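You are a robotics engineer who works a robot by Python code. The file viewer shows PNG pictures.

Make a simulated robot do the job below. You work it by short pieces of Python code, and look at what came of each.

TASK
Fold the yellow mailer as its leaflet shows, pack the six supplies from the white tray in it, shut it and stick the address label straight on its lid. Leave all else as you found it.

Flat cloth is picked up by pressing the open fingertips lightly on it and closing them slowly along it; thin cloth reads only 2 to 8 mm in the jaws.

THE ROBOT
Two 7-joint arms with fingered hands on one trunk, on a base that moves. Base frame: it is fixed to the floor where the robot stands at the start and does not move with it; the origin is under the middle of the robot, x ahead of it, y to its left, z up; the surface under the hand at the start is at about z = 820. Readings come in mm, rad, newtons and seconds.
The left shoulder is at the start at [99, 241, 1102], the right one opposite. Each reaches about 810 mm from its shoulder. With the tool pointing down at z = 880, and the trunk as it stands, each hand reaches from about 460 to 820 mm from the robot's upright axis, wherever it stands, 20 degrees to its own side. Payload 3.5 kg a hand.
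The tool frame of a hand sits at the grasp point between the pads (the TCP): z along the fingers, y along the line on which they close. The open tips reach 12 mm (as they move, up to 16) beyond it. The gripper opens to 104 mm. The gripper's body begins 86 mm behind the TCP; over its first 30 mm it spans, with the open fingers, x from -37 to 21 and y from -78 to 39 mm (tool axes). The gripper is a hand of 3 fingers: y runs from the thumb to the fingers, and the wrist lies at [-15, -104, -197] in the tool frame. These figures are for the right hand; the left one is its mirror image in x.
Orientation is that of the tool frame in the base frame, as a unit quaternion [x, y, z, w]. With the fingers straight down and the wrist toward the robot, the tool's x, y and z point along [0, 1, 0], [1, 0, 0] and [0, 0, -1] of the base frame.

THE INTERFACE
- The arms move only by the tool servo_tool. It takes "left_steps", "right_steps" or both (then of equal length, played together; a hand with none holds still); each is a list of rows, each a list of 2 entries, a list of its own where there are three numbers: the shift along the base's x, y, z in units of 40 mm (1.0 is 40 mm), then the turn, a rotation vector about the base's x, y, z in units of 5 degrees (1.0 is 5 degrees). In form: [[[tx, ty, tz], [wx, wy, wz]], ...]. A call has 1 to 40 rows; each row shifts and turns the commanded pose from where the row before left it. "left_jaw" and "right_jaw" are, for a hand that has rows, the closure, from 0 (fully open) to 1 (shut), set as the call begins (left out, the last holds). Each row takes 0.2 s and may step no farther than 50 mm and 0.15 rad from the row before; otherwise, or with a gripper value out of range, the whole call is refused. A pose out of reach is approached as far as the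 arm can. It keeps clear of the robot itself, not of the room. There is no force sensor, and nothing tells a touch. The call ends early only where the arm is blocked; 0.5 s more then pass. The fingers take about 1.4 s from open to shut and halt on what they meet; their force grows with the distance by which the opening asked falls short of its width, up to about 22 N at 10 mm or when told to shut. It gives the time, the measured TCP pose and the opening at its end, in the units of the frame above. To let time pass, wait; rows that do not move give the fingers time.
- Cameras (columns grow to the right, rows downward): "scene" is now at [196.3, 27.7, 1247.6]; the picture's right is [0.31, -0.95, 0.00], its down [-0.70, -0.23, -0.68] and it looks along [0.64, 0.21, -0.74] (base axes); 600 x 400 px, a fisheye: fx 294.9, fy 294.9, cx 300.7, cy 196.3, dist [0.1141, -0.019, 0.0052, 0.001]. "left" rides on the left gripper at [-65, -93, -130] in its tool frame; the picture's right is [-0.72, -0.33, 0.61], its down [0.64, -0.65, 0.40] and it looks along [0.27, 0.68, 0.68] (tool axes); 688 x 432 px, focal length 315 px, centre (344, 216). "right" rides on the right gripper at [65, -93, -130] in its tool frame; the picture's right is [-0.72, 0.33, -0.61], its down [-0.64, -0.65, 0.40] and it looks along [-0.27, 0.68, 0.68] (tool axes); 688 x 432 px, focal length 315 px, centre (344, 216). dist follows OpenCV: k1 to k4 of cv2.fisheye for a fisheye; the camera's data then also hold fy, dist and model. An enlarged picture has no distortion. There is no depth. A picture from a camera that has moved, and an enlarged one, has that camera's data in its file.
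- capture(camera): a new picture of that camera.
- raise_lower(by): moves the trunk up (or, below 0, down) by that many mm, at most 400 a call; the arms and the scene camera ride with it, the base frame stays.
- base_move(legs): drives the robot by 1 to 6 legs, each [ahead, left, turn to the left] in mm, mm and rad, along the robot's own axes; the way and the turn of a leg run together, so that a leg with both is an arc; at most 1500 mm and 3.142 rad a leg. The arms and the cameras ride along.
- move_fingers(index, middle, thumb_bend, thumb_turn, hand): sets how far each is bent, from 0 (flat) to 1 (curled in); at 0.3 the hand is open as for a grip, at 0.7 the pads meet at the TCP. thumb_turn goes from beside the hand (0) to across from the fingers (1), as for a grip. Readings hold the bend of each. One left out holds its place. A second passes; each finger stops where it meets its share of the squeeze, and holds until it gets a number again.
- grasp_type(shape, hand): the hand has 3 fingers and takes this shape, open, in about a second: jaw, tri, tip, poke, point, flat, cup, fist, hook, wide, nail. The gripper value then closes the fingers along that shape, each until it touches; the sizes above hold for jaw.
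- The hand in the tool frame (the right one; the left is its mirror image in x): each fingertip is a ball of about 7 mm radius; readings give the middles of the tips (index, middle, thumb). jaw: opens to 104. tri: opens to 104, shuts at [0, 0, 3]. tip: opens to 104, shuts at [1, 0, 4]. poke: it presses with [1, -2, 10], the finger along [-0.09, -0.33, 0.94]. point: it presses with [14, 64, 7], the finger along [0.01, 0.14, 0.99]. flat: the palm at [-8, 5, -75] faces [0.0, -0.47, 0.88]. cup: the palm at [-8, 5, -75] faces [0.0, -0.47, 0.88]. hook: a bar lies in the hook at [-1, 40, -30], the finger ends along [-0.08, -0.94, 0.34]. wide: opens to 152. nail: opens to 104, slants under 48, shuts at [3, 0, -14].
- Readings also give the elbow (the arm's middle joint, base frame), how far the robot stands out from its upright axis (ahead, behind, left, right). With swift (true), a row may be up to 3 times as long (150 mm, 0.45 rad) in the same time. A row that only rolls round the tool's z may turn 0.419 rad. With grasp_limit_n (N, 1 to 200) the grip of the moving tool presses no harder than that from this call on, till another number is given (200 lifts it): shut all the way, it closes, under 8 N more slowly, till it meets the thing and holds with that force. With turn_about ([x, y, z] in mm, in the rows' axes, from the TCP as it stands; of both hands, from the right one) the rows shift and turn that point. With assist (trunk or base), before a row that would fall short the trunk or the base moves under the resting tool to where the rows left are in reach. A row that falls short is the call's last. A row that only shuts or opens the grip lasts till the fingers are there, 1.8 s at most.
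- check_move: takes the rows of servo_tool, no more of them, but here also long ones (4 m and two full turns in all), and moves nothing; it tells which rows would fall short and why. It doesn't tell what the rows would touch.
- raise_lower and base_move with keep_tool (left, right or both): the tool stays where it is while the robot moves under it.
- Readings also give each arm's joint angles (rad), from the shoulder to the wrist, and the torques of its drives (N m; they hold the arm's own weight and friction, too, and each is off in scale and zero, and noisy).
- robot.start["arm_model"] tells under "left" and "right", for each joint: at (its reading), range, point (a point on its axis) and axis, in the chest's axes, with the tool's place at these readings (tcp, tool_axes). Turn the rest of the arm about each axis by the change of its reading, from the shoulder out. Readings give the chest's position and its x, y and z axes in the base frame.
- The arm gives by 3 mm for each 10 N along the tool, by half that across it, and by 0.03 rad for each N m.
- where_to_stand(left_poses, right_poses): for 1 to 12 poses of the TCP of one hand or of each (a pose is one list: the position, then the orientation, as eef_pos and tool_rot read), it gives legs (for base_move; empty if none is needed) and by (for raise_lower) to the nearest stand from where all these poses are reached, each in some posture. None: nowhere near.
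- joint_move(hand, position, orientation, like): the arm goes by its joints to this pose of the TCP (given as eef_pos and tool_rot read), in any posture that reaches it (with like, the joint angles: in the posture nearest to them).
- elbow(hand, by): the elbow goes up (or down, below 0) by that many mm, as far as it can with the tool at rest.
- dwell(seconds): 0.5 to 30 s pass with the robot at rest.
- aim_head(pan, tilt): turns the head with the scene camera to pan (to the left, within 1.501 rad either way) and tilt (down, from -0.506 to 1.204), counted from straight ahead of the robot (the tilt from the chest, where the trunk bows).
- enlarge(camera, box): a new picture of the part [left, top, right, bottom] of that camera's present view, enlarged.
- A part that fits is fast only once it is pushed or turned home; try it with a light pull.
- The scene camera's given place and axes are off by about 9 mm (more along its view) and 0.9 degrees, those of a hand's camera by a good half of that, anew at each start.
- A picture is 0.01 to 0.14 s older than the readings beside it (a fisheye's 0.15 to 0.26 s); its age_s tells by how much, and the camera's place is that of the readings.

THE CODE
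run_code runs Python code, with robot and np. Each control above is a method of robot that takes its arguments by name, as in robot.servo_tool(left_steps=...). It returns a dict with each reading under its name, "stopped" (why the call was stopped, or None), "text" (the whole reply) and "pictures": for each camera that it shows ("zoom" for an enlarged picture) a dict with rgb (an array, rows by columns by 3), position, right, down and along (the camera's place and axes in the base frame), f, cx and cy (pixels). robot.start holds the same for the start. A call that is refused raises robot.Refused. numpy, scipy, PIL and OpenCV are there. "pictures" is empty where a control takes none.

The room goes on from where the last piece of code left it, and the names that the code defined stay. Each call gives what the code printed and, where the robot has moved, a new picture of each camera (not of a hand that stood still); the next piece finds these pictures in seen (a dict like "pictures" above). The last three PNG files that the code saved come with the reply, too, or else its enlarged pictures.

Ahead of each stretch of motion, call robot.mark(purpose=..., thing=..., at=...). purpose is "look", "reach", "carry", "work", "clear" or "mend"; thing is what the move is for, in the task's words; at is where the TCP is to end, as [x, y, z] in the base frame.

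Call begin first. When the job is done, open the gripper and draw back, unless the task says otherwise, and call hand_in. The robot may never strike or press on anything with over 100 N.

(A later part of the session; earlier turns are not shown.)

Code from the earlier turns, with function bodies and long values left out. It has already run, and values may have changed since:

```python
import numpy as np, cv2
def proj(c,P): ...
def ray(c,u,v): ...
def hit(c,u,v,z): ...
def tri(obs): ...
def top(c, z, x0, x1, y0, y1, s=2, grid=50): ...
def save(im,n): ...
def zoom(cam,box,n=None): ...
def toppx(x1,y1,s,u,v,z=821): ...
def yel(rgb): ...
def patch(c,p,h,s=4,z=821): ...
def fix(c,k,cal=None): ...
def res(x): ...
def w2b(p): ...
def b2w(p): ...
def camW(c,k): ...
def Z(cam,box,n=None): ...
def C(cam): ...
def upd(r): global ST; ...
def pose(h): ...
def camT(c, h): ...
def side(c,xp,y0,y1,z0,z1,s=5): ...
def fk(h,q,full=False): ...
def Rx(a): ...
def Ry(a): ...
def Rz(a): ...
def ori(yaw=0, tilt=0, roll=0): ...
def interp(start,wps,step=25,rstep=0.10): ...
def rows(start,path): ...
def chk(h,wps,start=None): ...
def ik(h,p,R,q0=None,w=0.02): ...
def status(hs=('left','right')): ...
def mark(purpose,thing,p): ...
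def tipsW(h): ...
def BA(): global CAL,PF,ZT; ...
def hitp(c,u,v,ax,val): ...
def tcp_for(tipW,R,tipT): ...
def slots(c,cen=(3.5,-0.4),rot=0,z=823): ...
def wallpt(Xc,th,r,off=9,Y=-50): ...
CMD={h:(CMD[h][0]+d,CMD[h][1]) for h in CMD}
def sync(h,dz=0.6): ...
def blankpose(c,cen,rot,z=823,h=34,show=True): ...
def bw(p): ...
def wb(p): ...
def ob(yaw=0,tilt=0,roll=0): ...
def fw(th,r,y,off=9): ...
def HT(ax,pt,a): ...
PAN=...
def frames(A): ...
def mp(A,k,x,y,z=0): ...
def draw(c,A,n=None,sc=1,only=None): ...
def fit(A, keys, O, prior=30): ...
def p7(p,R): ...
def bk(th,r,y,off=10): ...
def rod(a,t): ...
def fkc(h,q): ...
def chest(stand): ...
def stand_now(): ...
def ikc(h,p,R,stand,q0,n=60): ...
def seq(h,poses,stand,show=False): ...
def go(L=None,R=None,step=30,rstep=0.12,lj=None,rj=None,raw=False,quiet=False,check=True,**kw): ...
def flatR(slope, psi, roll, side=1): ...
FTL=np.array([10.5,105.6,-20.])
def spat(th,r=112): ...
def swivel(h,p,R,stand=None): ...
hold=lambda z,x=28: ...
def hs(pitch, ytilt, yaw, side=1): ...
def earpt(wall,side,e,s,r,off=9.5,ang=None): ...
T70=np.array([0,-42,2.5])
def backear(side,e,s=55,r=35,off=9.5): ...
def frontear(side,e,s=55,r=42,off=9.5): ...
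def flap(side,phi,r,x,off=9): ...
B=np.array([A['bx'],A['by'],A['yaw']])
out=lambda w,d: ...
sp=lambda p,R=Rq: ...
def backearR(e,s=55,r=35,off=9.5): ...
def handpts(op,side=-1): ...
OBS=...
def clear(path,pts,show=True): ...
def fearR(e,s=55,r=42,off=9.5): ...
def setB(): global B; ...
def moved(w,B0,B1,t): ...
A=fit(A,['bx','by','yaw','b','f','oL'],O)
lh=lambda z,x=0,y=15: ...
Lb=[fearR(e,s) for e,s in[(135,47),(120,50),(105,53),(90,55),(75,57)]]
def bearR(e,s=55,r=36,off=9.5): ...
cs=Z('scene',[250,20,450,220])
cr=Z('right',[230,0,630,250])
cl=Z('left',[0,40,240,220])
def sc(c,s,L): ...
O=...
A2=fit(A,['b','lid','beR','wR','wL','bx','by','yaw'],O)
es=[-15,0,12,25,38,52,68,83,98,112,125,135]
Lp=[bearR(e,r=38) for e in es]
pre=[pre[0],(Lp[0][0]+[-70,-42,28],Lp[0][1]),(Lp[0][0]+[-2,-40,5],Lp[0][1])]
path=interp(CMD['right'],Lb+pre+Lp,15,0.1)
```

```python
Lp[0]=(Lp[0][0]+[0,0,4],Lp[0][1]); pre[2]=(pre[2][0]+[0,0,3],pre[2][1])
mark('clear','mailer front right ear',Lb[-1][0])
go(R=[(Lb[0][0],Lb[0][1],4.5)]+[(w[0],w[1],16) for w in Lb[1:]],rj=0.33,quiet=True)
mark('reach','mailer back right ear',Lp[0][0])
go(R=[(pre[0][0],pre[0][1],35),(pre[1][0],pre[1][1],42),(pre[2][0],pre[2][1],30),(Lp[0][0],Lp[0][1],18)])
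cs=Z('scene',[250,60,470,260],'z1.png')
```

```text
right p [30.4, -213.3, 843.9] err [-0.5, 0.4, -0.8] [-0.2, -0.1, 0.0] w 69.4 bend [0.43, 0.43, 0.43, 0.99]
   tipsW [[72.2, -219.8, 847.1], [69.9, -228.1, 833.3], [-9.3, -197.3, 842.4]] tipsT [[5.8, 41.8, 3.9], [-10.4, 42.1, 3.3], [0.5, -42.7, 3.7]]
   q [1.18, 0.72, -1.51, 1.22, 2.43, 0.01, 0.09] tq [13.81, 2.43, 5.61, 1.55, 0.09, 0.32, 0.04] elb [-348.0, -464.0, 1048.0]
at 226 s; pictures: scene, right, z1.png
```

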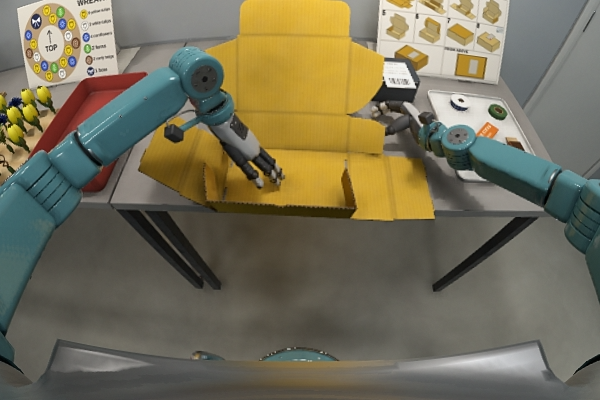

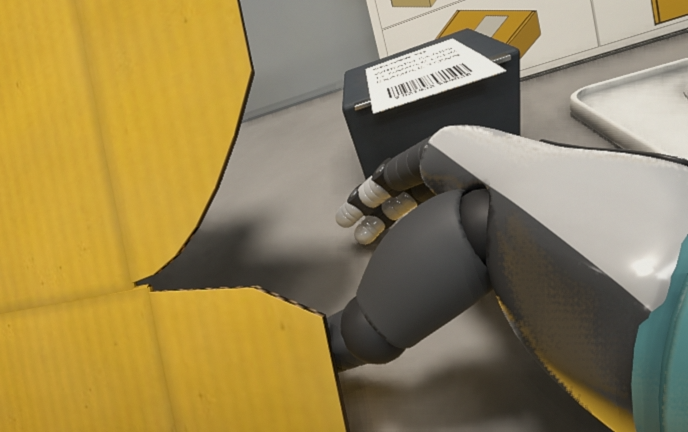

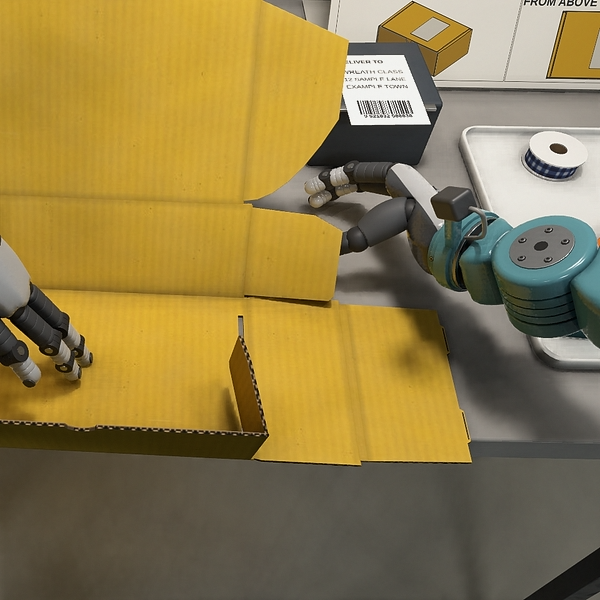

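```python
mark('work','mailer back right ear',Lp[-1][0])
go(R=[(w[0],w[1],16) for w in Lp[1:]])
cs=Z('scene',[250,60,470,260],'z1.png');cl=Z('left',[0,20,300,240],'z2.png')
```

```text
right p [-21.5, -122.1, 870.5] err [-0.5, -1.3, -0.7] [0.2, -0.3, 0.1] w 69.5 bend [0.43, 0.43, 0.43, 0.98]
   tipsW [[20.7, -121.0, 866.6], [17.4, -126.3, 851.6], [-64.6, -114.0, 878.5]] tipsT [[5.8, 41.8, 3.9], [-10.4, 42.1, 3.3], [0.5, -44.4, 3.6]]
   q [1.14, 0.68, -1.44, 1.34, 2.45, -0.13, 0.23] tq [13.39, 2.62, 5.46, 2.38, 0.04, 0.34, 0.02] elb [-349.0, -452.0, 1039.0]
at 229 s; pictures: scene, right, z1.png, z2.png
```

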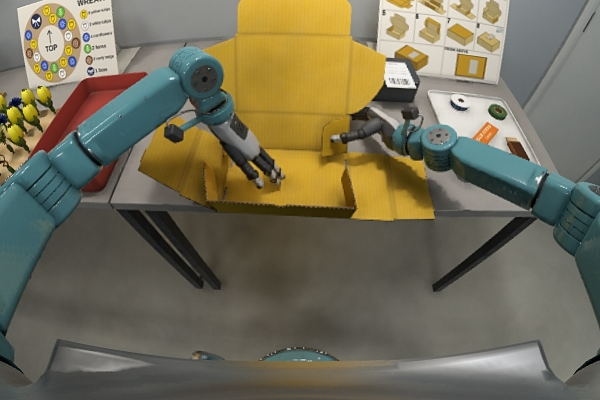

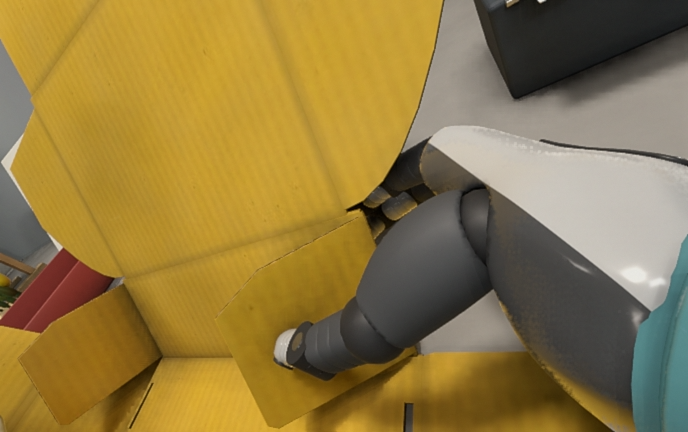

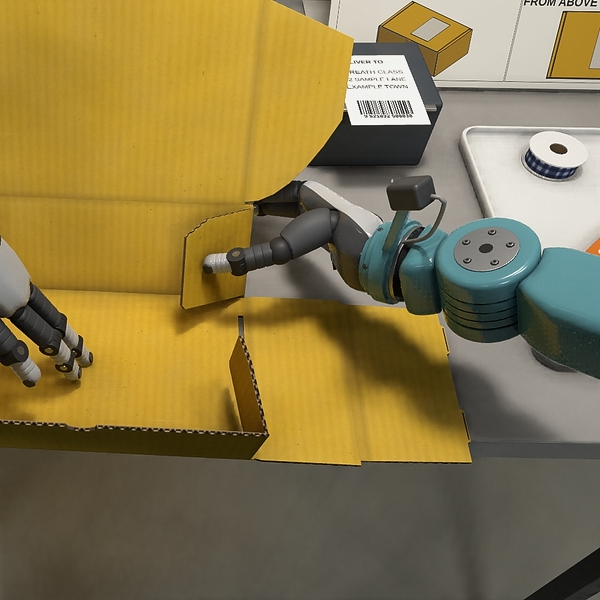

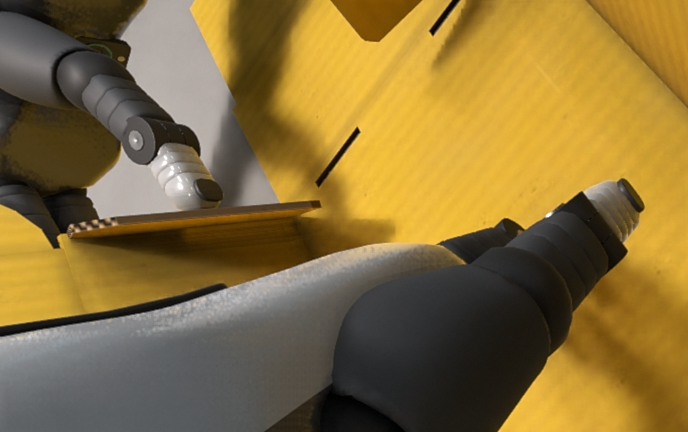

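```python
a=np.radians(56);n=np.array([-np.sin(a),0,np.cos(a)])
Pp=bw(np.array([84+43*np.cos(a),-92,821.5+43*np.sin(a)])+9*n);Rp=hs(18,-20,0,-1)
print(Pp)
mark('work','mailer back right ear',Pp)
go(R=[(Pp,Rp,3.5)],rj=1.0)
r=upd(robot.dwell(seconds=2.0));status(('right',))
cs=Z('scene',[250,60,470,260],'z1.png');cl=Z('left',[0,20,300,240],'z2.png')
```

```text
[ -29.27 -112.05  862.18]
right p [-29.2, -114.4, 861.3] err [0.0, -2.4, -0.9] [0.1, 0.1, 0.1] w 55.2 bend [0.59, 0.58, 0.4, 0.99]
   tipsW [[-7.0, -111.4, 859.3], [-11.5, -116.0, 843.1], [-73.8, -104.7, 876.2]] tipsT [[6.9, 21.0, 4.3], [-10.4, 22.8, 4.7], [0.2, -47.9, 3.0]]
   q [1.32, 0.68, -1.73, 1.39, 2.53, -0.03, 0.42] tq [13.92, 0.87, 5.81, 0.99, -0.03, 0.25, -0.05] elb [-328.0, -452.0, 1069.0]
right p [-29.4, -114.8, 862.1] err [-0.2, -2.8, -0.1] [-0.0, -0.2, 0.1] w 1.8 bend [0.73, 0.73, 0.58, 1.0]
   tipsW [[-34.9, -112.6, 868.6], [-37.3, -115.6, 853.0], [-51.8, -110.7, 868.7]] tipsT [[4.5, -7.5, -0.1], [-11.1, -4.3, 1.8], [-0.8, -23.6, 1.0]]
   q [1.32, 0.68, -1.72, 1.39, 2.52, -0.04, 0.42] tq [12.6, 0.56, 5.62, 2.09, -0.01, -0.23, -0.02] elb [-328.0, -452.0, 1069.0]
at 233 s; pictures: scene, right, z1.png, z2.png
```

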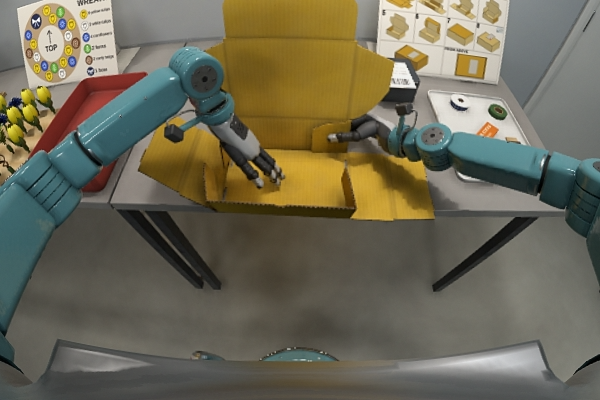

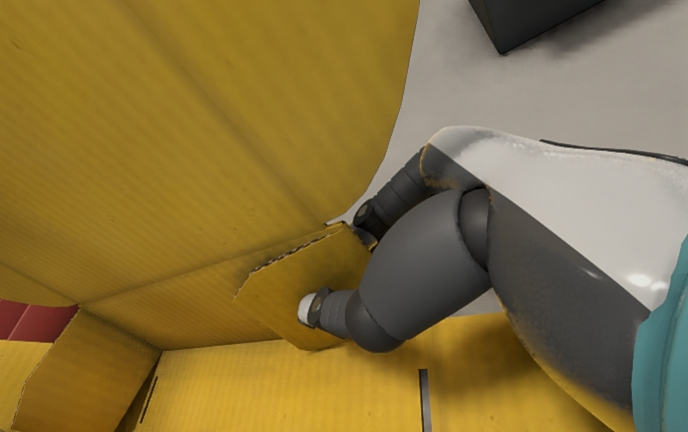

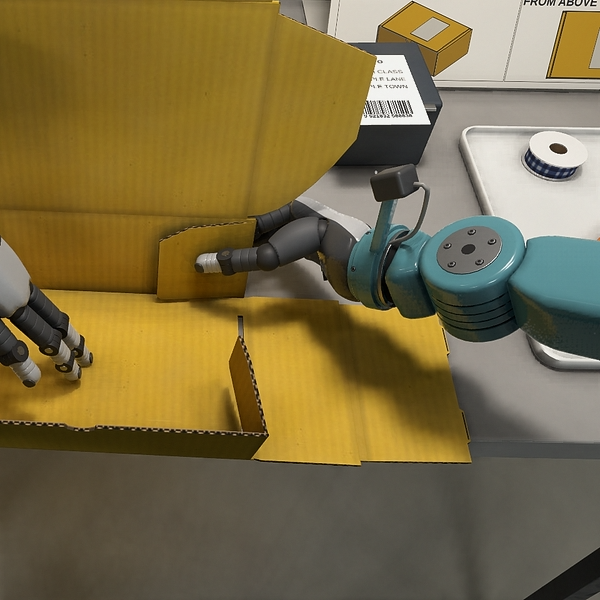

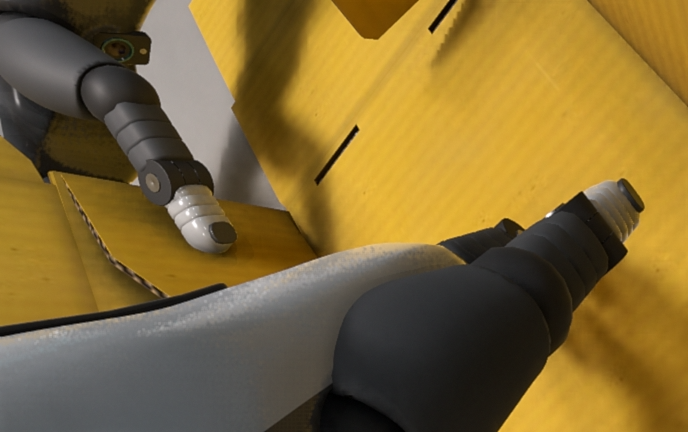

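```python
A.update(b=84,beR=170,feR=95,f=76)
cs=Z('scene',[110,0,410,260]); cr=C('right'); cl=C('left')
draw(cs,A,'d0.png',sc=1.6);draw(cr,A,'d1.png',sc=1.5);draw(cl,A,'d2.png',sc=1.5)
```

```text
at 233 s; pictures: d0.png, d1.png, d2.png
```

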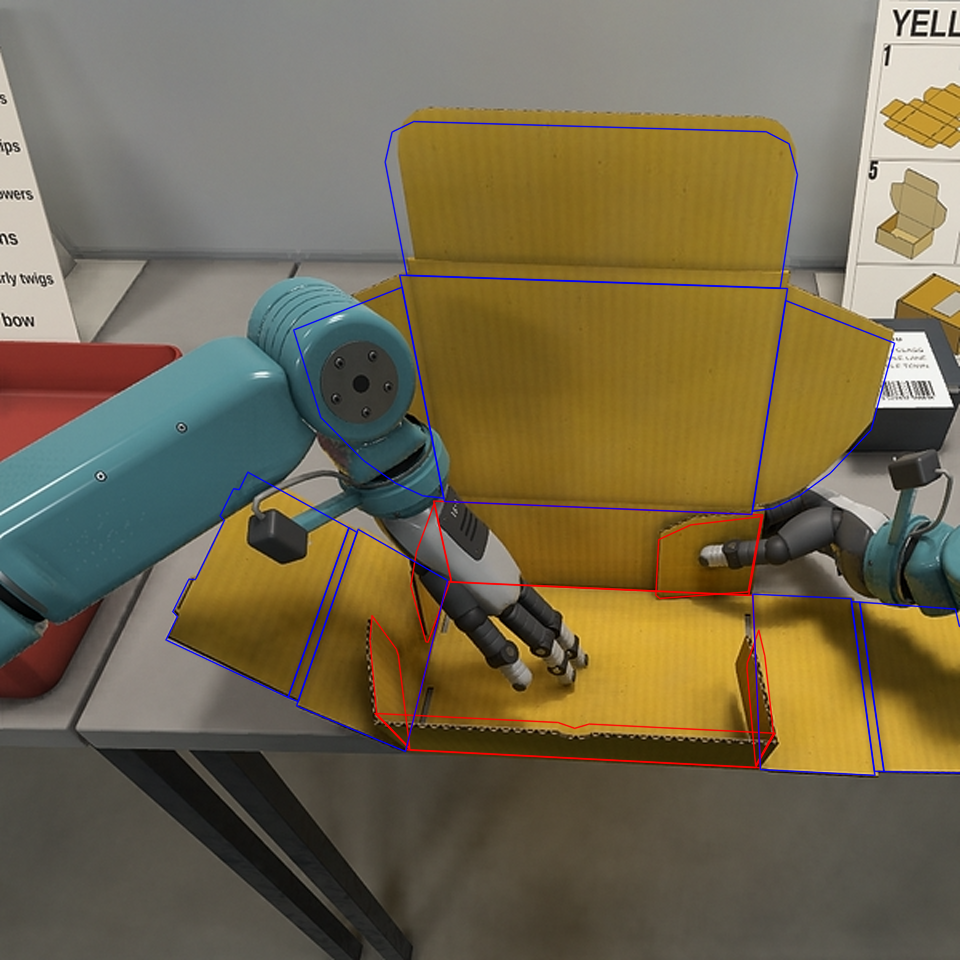

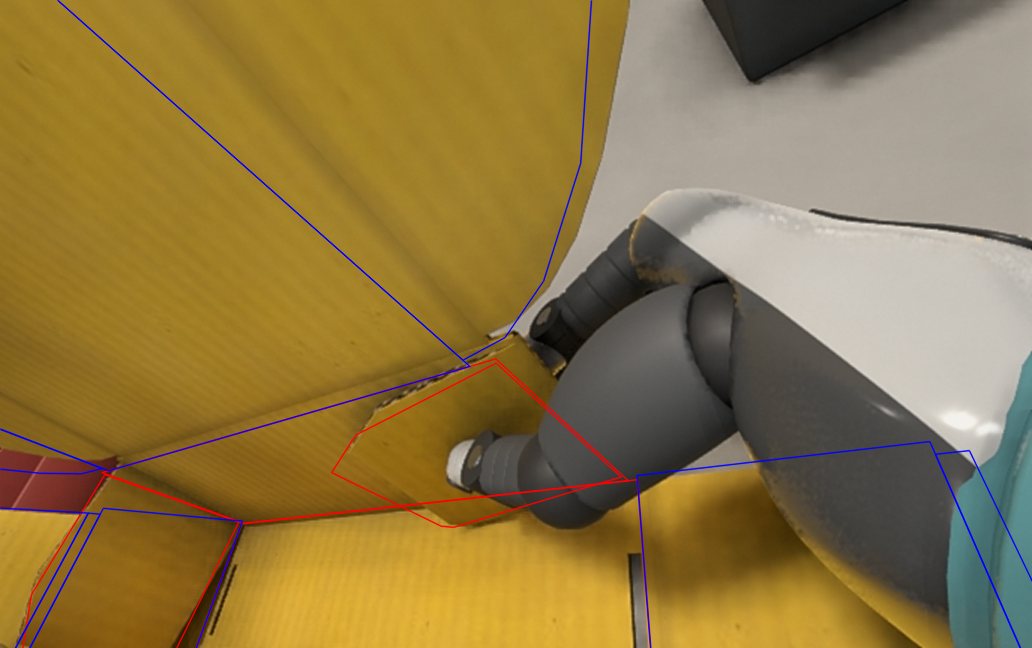

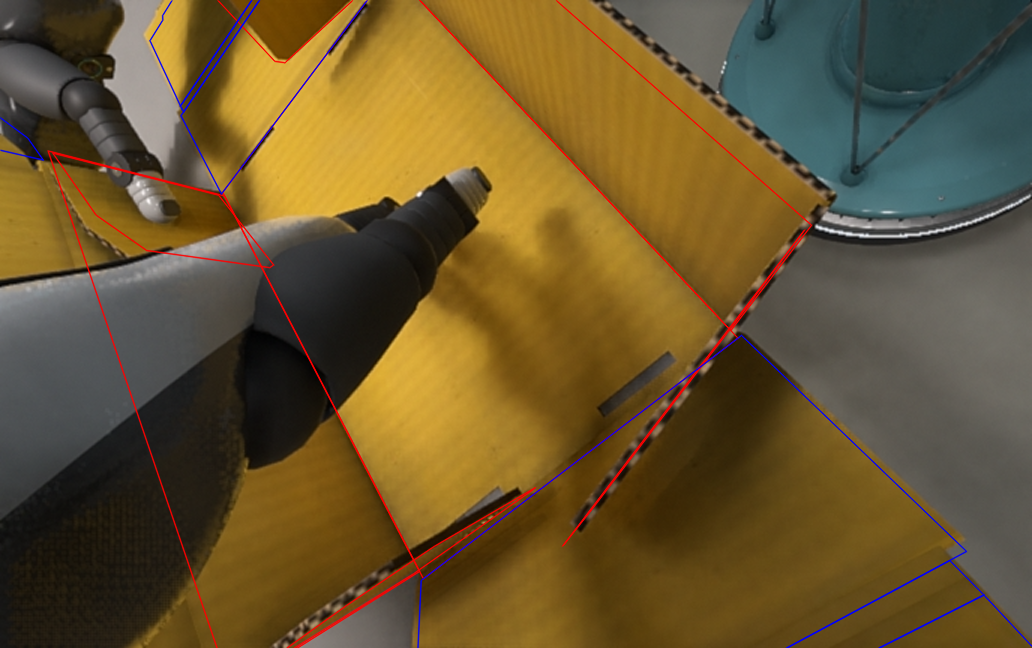

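```python
O=sc(cs,1.6,[(407,258,'lid',331,119.5),(790,270,'lid',331,-119.5),(373,723,'f',-167.5,128),(777,741,'f',-167.5,-128),(171,640,'iL',-79,302),(250,477,'iL',79,302),(371,619,'feL',-150,207.5),(738,661,'feR',-150,-207.5),(878,776,'oR',-85.5,-215)])+\
  sc(cr,1.5,[(115,462,'b',167,128),(515,335,'b',167,-128),(243,520,'base',84,131.5)])+\
  sc(cl,1.5,[(832,196,'f',-167.5,128),(577,527,'feL',-150,207.5),(966,540,'oL',-85.5,215),(740,334,'base',-84,131.5),(420,577,'base',84,131.5),(221,192,'base',84,-131.5),(285,62,'feR',-92,-207.5)])
A2=fit(A,['b','lid','f','feL','feR','oL','iL','bx','by','yaw'],O)
A.update(A2);setB()
# left hand pose by fingertip / thumb tip in the y-h plane, i = inclination of the closing line
def sideR(i,side=1,yaw=0,lean=0):
    a=np.radians(i);y=np.array([0,-side*np.cos(a),np.sin(a)]);z=np.array([0,-side*np.sin(a),-np.cos(a)])
    return Rz(B[2]+yaw)@Ry(lean)@np.stack([np.cross(y,z),y,z],1)
FT3=np.array([0,59,3.5]);TH62=np.array([0,-19,3.])
def sf(y,h,i,side=1,x=0,tip=FT3): R=sideR(i,side);return (tcp_for(bw([x,side*y,821.5+h]),R,tip),R)
def chain(phi,th,d,off=8.7):
    p=np.radians(phi);P=np.array([131.5+83.5*np.cos(p),83.5*np.sin(p)])
    a=p+np.radians(th)/2;P=P+7*np.array([np.cos(a),np.sin(a)]);a=p+np.radians(th)
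    return P+d*np.array([np.cos(a),np.sin(a)])+off*np.array([np.sin(a),-np.cos(a)])
for ph,th,d in [(36,0,55),(45,0,55),(55,8,55),(65,18,54),(75,28,53),(85,40,52),(91,55,52),(91,75,52),(91,90,54),(91,110,60),(91,124,68),(91,180,42)]: print(ph,th,chain(ph,th,d).round(1))
print(stand_now())
```

```text
{'b': np.float64(78.3), 'lid': np.float64(-3.8), 'f': np.float64(72.1), 'feL': np.float64(74.7), 'feR': np.float64(107.0), 'oL': np.float64(41.6), 'iL': np.float64(4.0), 'bx': np.float64(-126.9), 'by': np.float64(-17.8), 'yaw': np.float64(-2.2)} res [4.7, 1.1, -2.7, 1.3, 2.1, 0.3, 0.7, 1.2, -1.2, 0.6, 0.1, -2.8, -0.3, 0.5, 0.3, -14.8, -0.2, 0.1, -1.1, -1.6, -5.9, -0.2, -0.5, 3.6, 0.4, 0.2, -0.2, 0.1, -0.8, 0.6, -2.3, -1.3, 2.2, -1.9, 0.9, -1.4, 0.1, 1.2]
36 0 [254.3  78.5]
45 0 [240.5  96.7]
55 8 [215.7 119.5]
65 18 [183.9 134.9]
75 28 [149.8 141.3]
85 40 [114.3 137.5]
91 55 [ 88.5 125.9]
91 75 [ 77.3 110. ]
91 90 [70.9 96.1]
91 110 [65.1 74. ]
91 124 [63.1 54.8]
91 180 [115.1  41.2]
(np.float64(-644.1928148591306), np.float64(-50.58104182698294), np.float64(0.9390575118188423), 1176.5)
at 233 s; pictures: none, as the robot has not moved
```

```python
A['by']=-17.0;setB()
Rq1=flatR(45,0,0)
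Lup=[lh(850),(tcp_for(bw([0,95,945]),flatR(55,0,0),FTL),flatR(55,0,0)),(tcp_for(bw([0,200,985]),flatR(35,0,0),FTL),flatR(35,0,0)),sf(310,128,35)]
Lroll=[sf(284,98,40),sf(256,80,40),sf(240.5,96.7,40),sf(215.7,119.5,42),sf(184,135,44),sf(150,141,45),sf(114,137.5,45),sf(89,126,44),sf(78.5,110,38),sf(72.5,96,30),sf(66.5,74,20),sf(64.3,55,14)]
for w in Lup+Lroll: print(wb(w[0]).round(0)-[0,0,821.5], 'finger',(wb(w[0]+w[1]@FT3)-[0,0,821.5]).round(0),'flat',(wb(w[0]+w[1]@FTL)-[0,0,821.5]).round(0),'thumb',(wb(w[0]+w[1]@TH62)-[0,0,821.5]).round(0))
clear(interp(CMD['left'],Lup+Lroll,15,0.1)[6:],handpts(104,1))
print(chk('left',Lup+Lroll)['text'][:400])
print(np.round(seq('left',Lup+Lroll,stand_now()),2))
```

```text
[-10.  118.   58.5] finger [-10.  67.  29.] flat [ 0. 15. 28.] thumb [-10. 136.  65.]
[-10.  202.  135.5] finger [-10. 146. 115.] flat [  0.  95. 124.] thumb [-11. 221. 138.]
[-10.  304.  138.5] finger [-10. 245. 138.] flat [  0. 200. 164.] thumb [-10. 323. 134.]
[  0.  360.   97.5] finger [ -0. 310. 128.] flat [ 11. 285. 174.] thumb [ -0. 374.  84.]
[ -0.  331.   62.5] finger [ -0. 284.  98.] flat [ 10. 263. 146.] thumb [ -0. 344.  48.]
[ -0.  303.   44.5] finger [  0. 256.  80.] flat [ 11. 235. 128.] thumb [ -0. 316.  30.]
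[  0.  288.   61.5] finger [  0. 241.  97.] flat [ 11. 220. 145.] thumb [ -0. 301.  47.]
[  0.  262.   82.5] finger [  0. 216. 120.] flat [ 11. 197. 168.] thumb [  0. 274.  68.]
[  0.  229.   96.5] finger [  0. 184. 135.] flat [ 10. 167. 184.] thumb [  0. 240.  81.]
[ -0.  194.  101.5] finger [  0. 150. 141.] flat [ 10. 134. 191.] thumb [  0. 206.  86.]
[  0.  158.   98.5] finger [  0. 114. 138.] flat [ 10.  98. 187.] thumb [  0. 170.  83.]
[  0.  134.   87.5] finger [  0.  89. 126.] flat [ 10.  72. 175.] thumb [  0. 145.  72.]
[ -0.  127.   76.5] finger [ -0.  78. 110.] flat [ 10.  56. 157.] thumb [ -0. 140.  62.]
[ -0.  125.   69.5] finger [ 0. 73. 96.] flat [ 10.  44. 140.] thumb [ -0. 140.  57.]
[  0.  123.   57.5] finger [ 0. 67. 74.] flat [ 11.  31. 112.] thumb [  0. 140.  48.]
[  0.  122.   44.5] finger [ 0. 64. 55.] flat [11. 25. 89.] thumb [  0. 140.  37.]
{'table': (-2, 'th', 23), 'red': (1, 'th', 17)}
left hand would fall short: row 4, 5, 6, 7 (row 4: joint 6 at its end (1 is at the shoulder); short by 19.0 mm and 0.14 rad; another posture of the arm reaches the last pose; with assist the robot looks for a place from which the rows are in reach)
left fingertips at the last pose, as now bent (base frame): [[451.0, 392.0, 912.0], [467.0, 372.0, 909.0], [440.0, 443.0, 924.0]]
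[ 0.63  0.61  0.47 -0.34 -0.37 -0.27 -0.14  0.14  0.26  0.34  0.41  0.46  0.52  0.58  0.65  0.68]
at 233 s; pictures: scene
```

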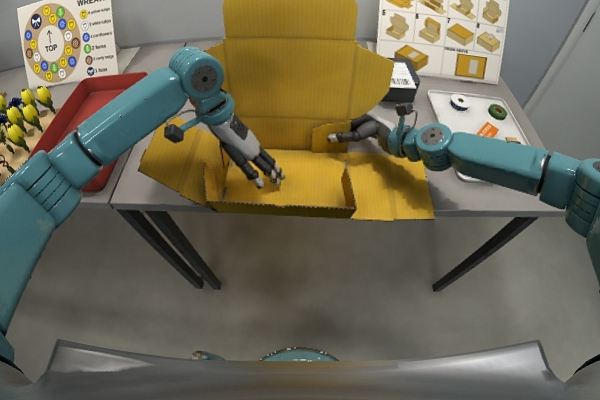

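```python
def sf(y,h,i,yaw=0,lean=0,side=1,x=0,tip=FT3): R=sideR(i,side,yaw*side,-lean);return (tcp_for(bw([x,side*y,821.5+h]),R,tip),R)
def hp2(side,th=0.62):
    P=handpts(104,side);P['th']=(np.array([0,-19,2.5]),8.5);P['ip']=(np.array([0,-28,-15.]),9);return P
for yaw,lean in [(15,0),(25,0),(0,15),(15,10),(20,15)]:
    T=[sf(305,128,35,yaw,lean),sf(284,98,40,yaw,lean),sf(256,80,40,yaw,lean),sf(240.5,96.7,40,yaw,lean),sf(215.7,119.5,42,yaw*.7,lean*.7),sf(184,135,44,yaw*.4,lean*.4),sf(150,141,45,yaw*.2,lean*.2)]
    print(yaw,lean,np.round(seq('left',Lup[:3]+T,stand_now()),2));clear(T,hp2(1))
```

```text
15 0 [0.63 0.61 0.47 0.32 0.31 0.38 0.43 0.4  0.38 0.39]
{'table': (24, 'th', 2), 'red': (11, 'thenar', 1)}
25 0 [0.63 0.61 0.47 0.5  0.49 0.54 0.58 0.51 0.44 0.43]
{'table': (24, 'th', 2), 'red': (13, 'thenar', 1)}
0 15 [ 0.63  0.61  0.47 -0.16 -0.25 -0.16 -0.03  0.21  0.28  0.35]
{'table': (25, 'th', 2), 'red': (-4, 'cam', 2)}
15 10 [0.63 0.61 0.47 0.38 0.36 0.42 0.46 0.42 0.39 0.4 ]
{'table': (24, 'th', 2), 'red': (11, 'thenar', 1)}
20 15 [0.63 0.61 0.47 0.49 0.46 0.51 0.55 0.48 0.43 0.42]
{'table': (25, 'th', 2), 'red': (12, 'thenar', 1)}
at 233 s; pictures: none, as the robot has not moved
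```

```python
Lup[2]=(tcp_for(bw([0,195,985]),Rz(10)@flatR(35,0,0),FTL),Rz(10)@flatR(35,0,0));Lup[3]=sf(296,134,35,20)
Lroll=[sf(273,101,39,20),sf(256,82,40,20),sf(240.5,96.7,40,20),sf(215.7,119.5,42,15),sf(184,135,44,10),sf(150,141,45,5),sf(114,137.5,45),sf(89,126,44),sf(78.5,110,38),sf(72.5,96,30),sf(66.5,74,20),sf(64.3,55,14)]
clear(interp(Lup[2],Lup[3:]+Lroll,15,0.1),hp2(1));print(chk('left',Lup+Lroll)['text'][:100])
pR,RR=CMD['right'];tgt=np.array([-33.0,-114.0,846.0])
Pl=[CMD['left']]*2+interp(CMD['left'],[(Lup[0][0],Lup[0][1],16)]+Lup[1:],40,0.13);Pr=interp(CMD['right'],[(tgt,RR)],6)
mark('reach','mailer left side wall',Lup[-1][0])
go(L=Pl,R=Pr,raw=True)
r=upd(robot.move_fingers(index=0.3,middle=0.3,thumb_bend=0.62,thumb_turn=1.0,hand='left'));status(('left',))
cs=Z('scene',[90,0,410,260]);draw(cs,A,'d0.png',sc=1.5);cl=C('left');draw(cl,A,'d1.png',sc=1.3)
```

```text
{'table': (26, 'th', 10), 'red': (18, 'thenar', 9)}
every row is in reach
left fingertips at the last pose, as now bent (base frame): [[451.0, 392.0, 91
left p [-132.0, 326.8, 923.7] err [-1.3, 0.1, -0.8] [0.2, -0.2, -0.1] w 96.1 bend [0.0, 0.0, 0.32, 0.0]
   tipsW [[-123.5, 262.2, 999.1], [-100.0, 258.0, 999.8], [-165.0, 295.7, 995.6]] tipsT [[-11.2, 95.8, -25.2], [9.9, 105.2, -19.3], [-40.5, 57.3, -47.9]]
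   q [0.79, 0.96, -0.44, 1.04, 2.26, -1.49, -1.55] tq [6.23, 6.13, 5.94, 3.09, 0.62, 0.11, 0.06] elb [-446.0, 435.0, 1042.0]
right p [-31.9, -113.2, 848.9] err [1.1, 0.8, 2.9] [0.3, 0.3, 0.2] w 3.2 bend [0.72, 0.74, 0.57, 0.98]
   tipsW [[-31.6, -107.8, 853.6], [-41.1, -114.4, 842.1], [-48.6, -107.1, 860.0]] tipsT [[5.8, -2.0, 3.7], [-9.7, -6.1, 0.6], [5.6, -20.1, 1.8]]
   q [1.25, 0.67, -1.66, 1.37, 2.5, -0.05, 0.4] tq [10.09, 1.48, 2.73, 0.48, -0.4, 0.08, -0.43] elb [-334.0, -451.0, 1054.0]
left p [-129.3, 325.6, 923.9] err [1.3, -1.1, -0.6] [0.3, -0.2, -0.1] w 75.9 bend [0.29, 0.29, 0.71, 0.3]
   tipsW [[-120.2, 276.4, 956.2], [-103.6, 279.2, 955.4], [-200.7, 317.3, 946.2]] tipsT [[-6.1, 59.3, 1.8], [10.5, 60.7, 3.9], [-70.4, 1.6, -26.5]]
   q [0.8, 0.96, -0.44, 1.03, 2.26, -1.49, -1.55] tq [6.75, 5.79, 6.11, 3.29, 0.66, 0.05, 0.13] elb [-444.0, 433.0, 1043.0]
at 239 s; pictures: scene, right, left, d0.png, d1.png
```

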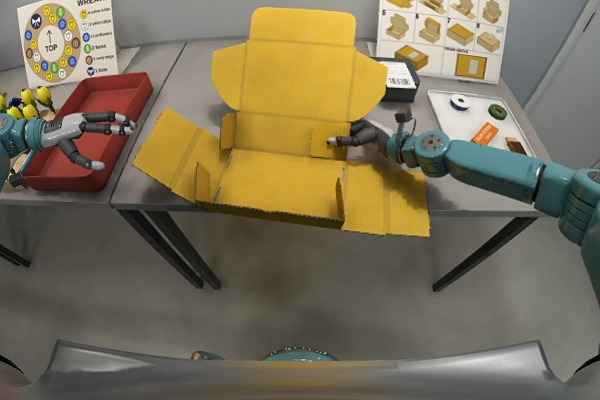

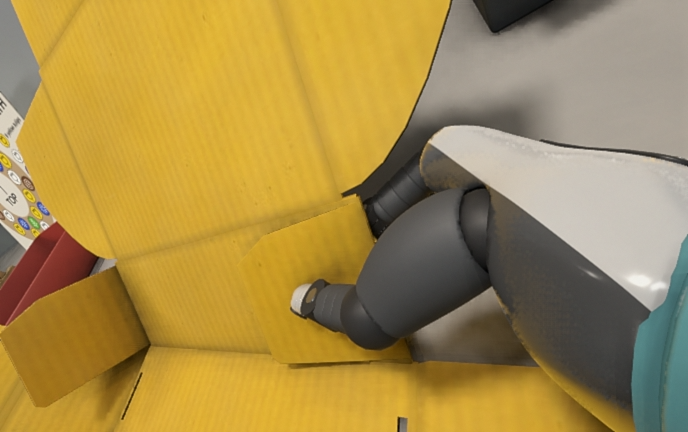

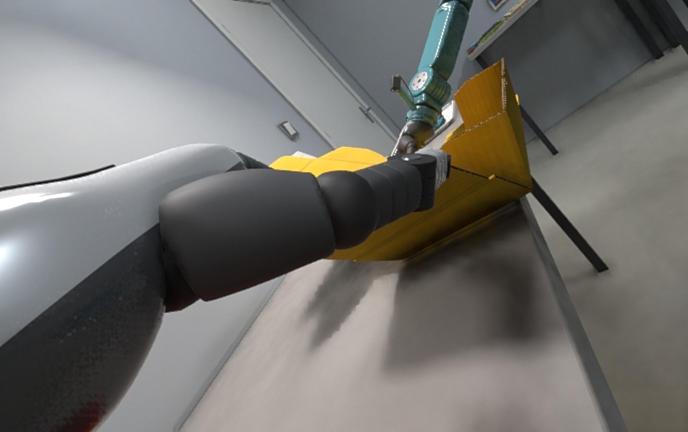

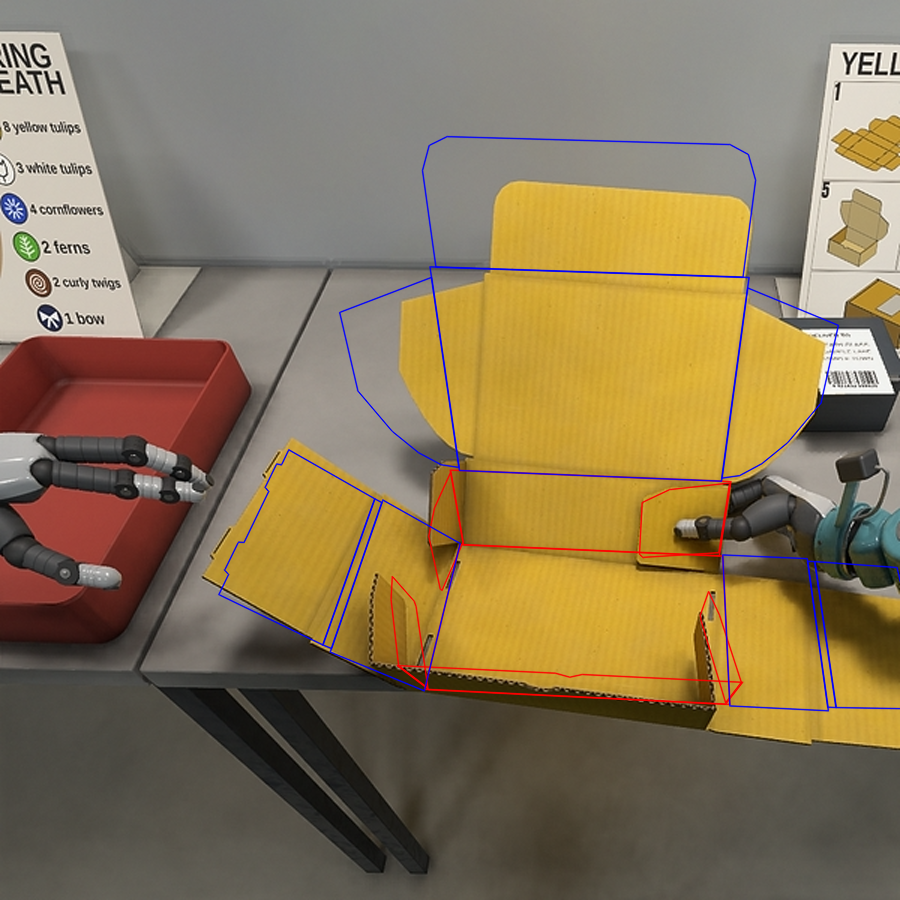

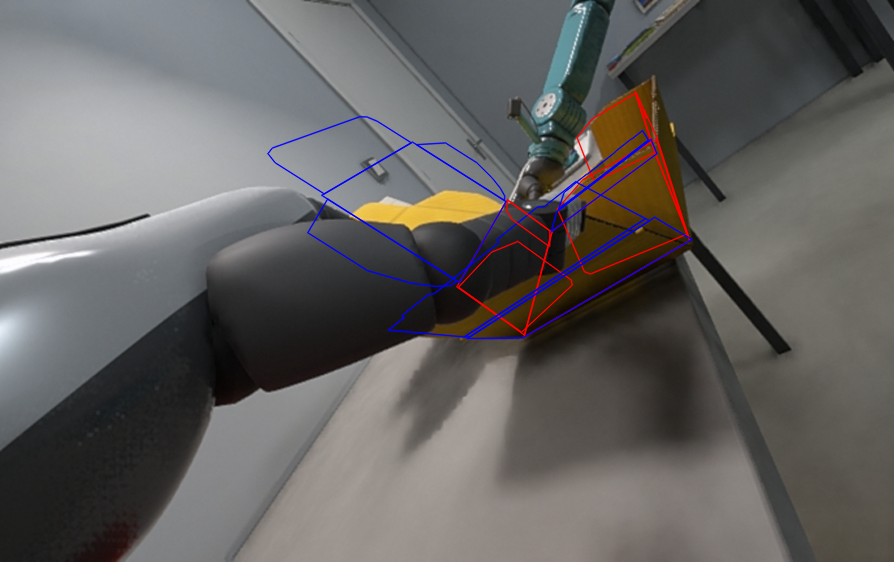

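```python
print(r['text'][:1500])
r=robot.capture(camera='left');print(r['text'][:300]);print([k for k in r.keys()])
upd(r);status()
```

```text
time_s: 238.8
left_eef_pos: [563.5, 678.3, 923.9]
left_tool_rot: [0.954, -0.021, -0.004, 0.299]
left_width: 75.9
left_shape: fingers
left_bend: [0.29, 0.29, 0.71, 0.3]
left_fingertips: [[-6.1, 59.3, 1.8], [10.5, 60.7, 3.9], [-70.4, 1.6, -26.5]]
left_joint angles: [0.801, 0.958, -0.44, 1.033, 2.26, -1.491, -1.553]
left_joint torques: [6.75, 5.79, 6.11, 3.29, 0.66, 0.05, 0.13]
left_elbow: [304.6, 887.5, 1043.2]
right_eef_pos: [503.2, 231.1, 848.9]
right_tool_rot: [0.739, 0.325, 0.424, -0.411]
right_width: 2.8
right_shape: jaw
right_bend: [0.72, 0.74, 0.56, 0.98]
right_fingertips: [[5.5, -2.0, 2.0], [-9.2, -6.7, 1.0], [5.1, -21.0, 1.4]]
right_joint angles: [1.25, 0.668, -1.658, 1.363, 2.503, -0.054, 0.396]
right_joint torques: [9.06, 1.89, 2.31, 0.39, -0.5, -0.05, -0.51]
right_elbow: [106.8, 20.7, 1052.8]
trunk travel left (down, up): [-271.0, 483.0]
robot x, y, heading: [-49.4, 502.3, -0.335]
stands out: [647.0, 240.0, 615.0, 473.0]
chest position: [5.7, 484.3, 1176.6]
chest axes: [[0.9332, -0.326, -0.1514], [0.3298, 0.9441, 0.0], [0.143, -0.0499, 0.9885]]
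head pan, tilt: [0.0, 0.998]
taken
['stopped', 'text', 'taken', 'pictures']
left p [-129.3, 325.6, 923.9] err [1.3, -1.1, -0.6] [0.3, -0.2, -0.1] w 75.9 bend [0.29, 0.29, 0.71, 0.3]
   tipsW [[-120.2, 276.4, 956.2], [-103.6, 279.2, 955.4], [-200.7, 317.3, 946.2]] tipsT [[-6.1, 59.3, 1.8], [10.5, 60.7, 3.9], [-70.4, 1.6, -26.5]]
   q [0.8, 0.96, -0.44, 1.03, 2.26, -1.49, -1.55] tq [6.75, 5.79, 6.11, 3.29, 0.66, 0.05, 0.13] elb [-444.0, 433.0, 1043.0]
right p [-32.0, -115.0, 848.9] err [1.0, -1.0, 2.9] [0.4, 0.3, 0.2] w 2.8 bend [0.72, 0.74, 0.56, 0.98]
   tipsW [[-31.8, -111.3, 853.9], [-41.5, -115.6, 842.6], [-49.7, -109.4, 860.0]] tipsT [[5.5, -2.0, 2.0], [-9.2, -6.7, 1.0], [5.1, -21.0, 1.4]]
   q [1.25, 0.67, -1.66, 1.36, 2.5, -0.05, 0.4] tq [9.06, 1.89, 2.31, 0.39, -0.5, -0.05, -0.51] elb [-332.0, -449.0, 1053.0]
at 239 s; pictures: none, as the robot has not moved
```

```python
r=upd(robot.dwell(seconds=0.5));status()
cs=Z('scene',[120,0,440,260]);cr=C('right');cl=C('left')
save(cv2.resize(cs['rgb'],None,fx=1.6,fy=1.6,interpolation=cv2.INTER_CUBIC),'d0.png')
```

```text
left p [-129.3, 325.6, 923.9] err [1.3, -1.1, -0.6] [0.3, -0.2, -0.1] w 83.9 bend [0.32, 0.3, 0.65, 0.33]
   tipsW [[-120.4, 278.5, 952.6], [-103.2, 280.1, 953.4], [-205.2, 325.9, 934.4]] tipsT [[-5.7, 55.5, 3.6], [11.2, 59.0, 5.1], [-72.1, -13.0, -22.2]]
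   q [0.8, 0.96, -0.44, 1.03, 2.26, -1.49, -1.55] tq [6.7, 6.14, 6.11, 3.19, 0.68, 0.06, 0.13] elb [-444.0, 433.0, 1043.0]
right p [-32.0, -115.0, 848.9] err [1.0, -1.0, 2.9] [0.4, 0.3, 0.2] w 2.8 bend [0.72, 0.74, 0.56, 0.98]
   tipsW [[-31.8, -111.3, 853.9], [-41.5, -115.6, 842.6], [-49.7, -109.4, 860.0]] tipsT [[5.5, -2.0, 2.0], [-9.2, -6.7, 1.0], [5.1, -21.0, 1.4]]
   q [1.25, 0.67, -1.66, 1.36, 2.5, -0.05, 0.4] tq [9.29, 2.1, 2.38, 0.53, -0.51, -0.04, -0.49] elb [-332.0, -449.0, 1053.0]
at 239 s; pictures: scene, left, d0.png
```

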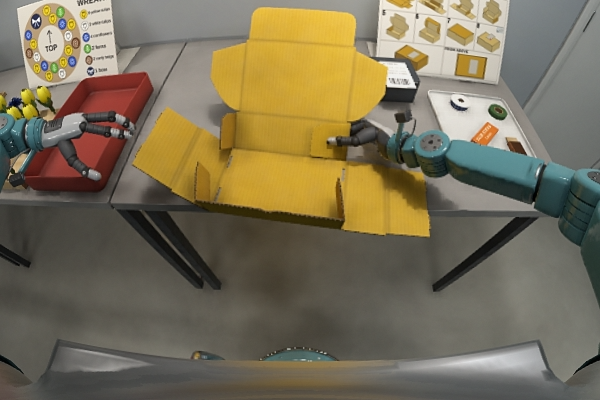

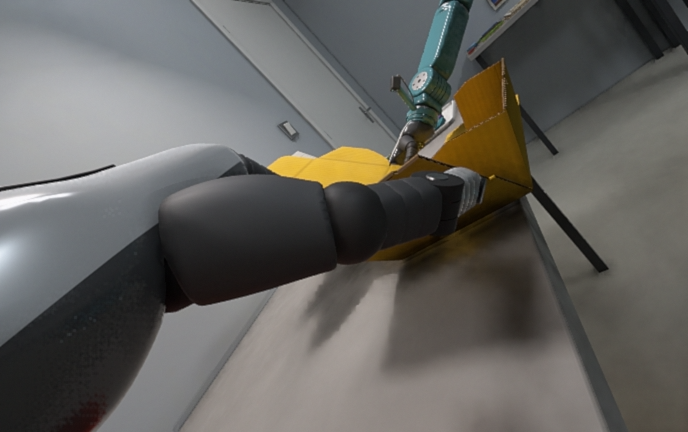

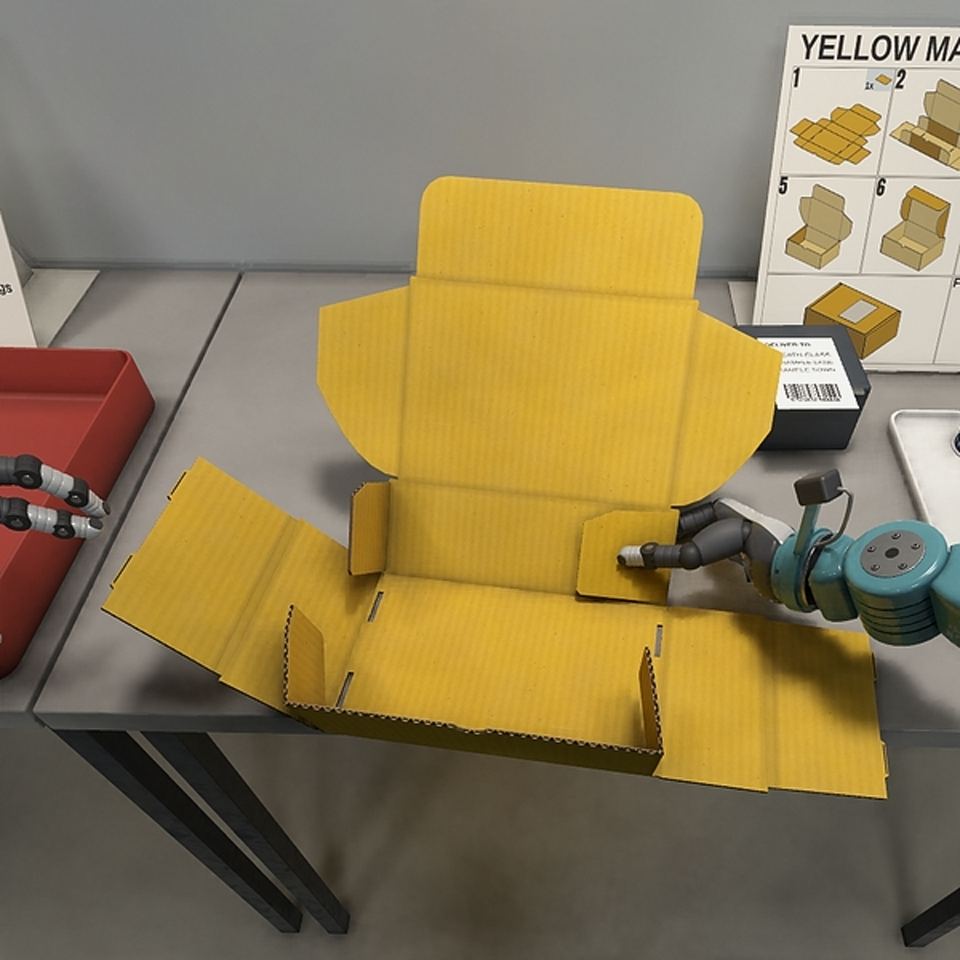

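```python
O=sc(cs,1.6,[(412,276,'lid',331,119.5),(698,301,'lid',331,-119.5),(286,704,'f',-167.5,128),(662,751,'f',-167.5,-128),(102,609,'iL',-79,302),(199,457,'iL',79,302),(292,604,'feL',-150,207.5),(647,648,'feR',-150,-207.5),(768,792,'oR',-85.5,-215),(887,798,'iR',-79,-302),(868,633,'iR',79,-302),(376,606,'base',44.5,125),(346,689,'base',-44.5,125),(659,641,'base',44.5,-125),(320,308,'wL',300,193),(385,572,'base',84,131.5),(352,574,'beL',92,207.5)])+\
  sc(cr,1.0,[(116,262,'b',167,128),(359,194,'b',167,-128),(150,345,'base',84,131.5),(410,363,'base',84,-131.5),(38,406,'beL',92,207.5)])+\
  sc(cl,1.0,[(503,58,'f',-167.5,128),(531,189,'base',-84,131.5),(405,260,'base',84,131.5)])
A2=fit(A,['b','lid','f','feL','feR','beL','oL','iL','wL','bx','by','yaw','roll','bz'],O)
draw(cs,A2,'d0.png',sc=1.6);draw(cr,A2,'d1.png',sc=1.3);draw(cl,A2,'d2.png',sc=1.3)
```

```text
{'b': np.float64(46.0), 'lid': np.float64(0.4), 'f': np.float64(72.9), 'feL': np.float64(73.8), 'feR': np.float64(102.5), 'beL': np.float64(90.0), 'oL': np.float64(43.8), 'iL': np.float64(1.2), 'wL': np.float64(7.2), 'bx': np.float64(-139.7), 'by': np.float64(-7.2), 'yaw': np.float64(-7.7), 'roll': np.float64(-0.1), 'bz': np.float64(823.8)} res [-0.7, 0.6, 0.3, -0.2, -0.2, -1.3, 1.1, 0.5, 0.4, 0.9, 0.5, -0.1, 0.0, 0.3, -0.1, -1.5, 0.0, -0.2, -0.5, 1.1, -0.1, 0.4, 0.4, 0.4, 0.1, 0.4, 0.5, -0.2, 0.6, -0.7, -2.0, 0.6, 1.3, -3.3, -0.9, 0.1, -5.2, 0.7, 0.2, 0.0, 5.6, -0.7, -2.9, -1.3, 1.8, 50.3, 1.7, 1.8, -2.5, -1.8]
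at 239 s; pictures: d0.png, d1.png, d2.png
```

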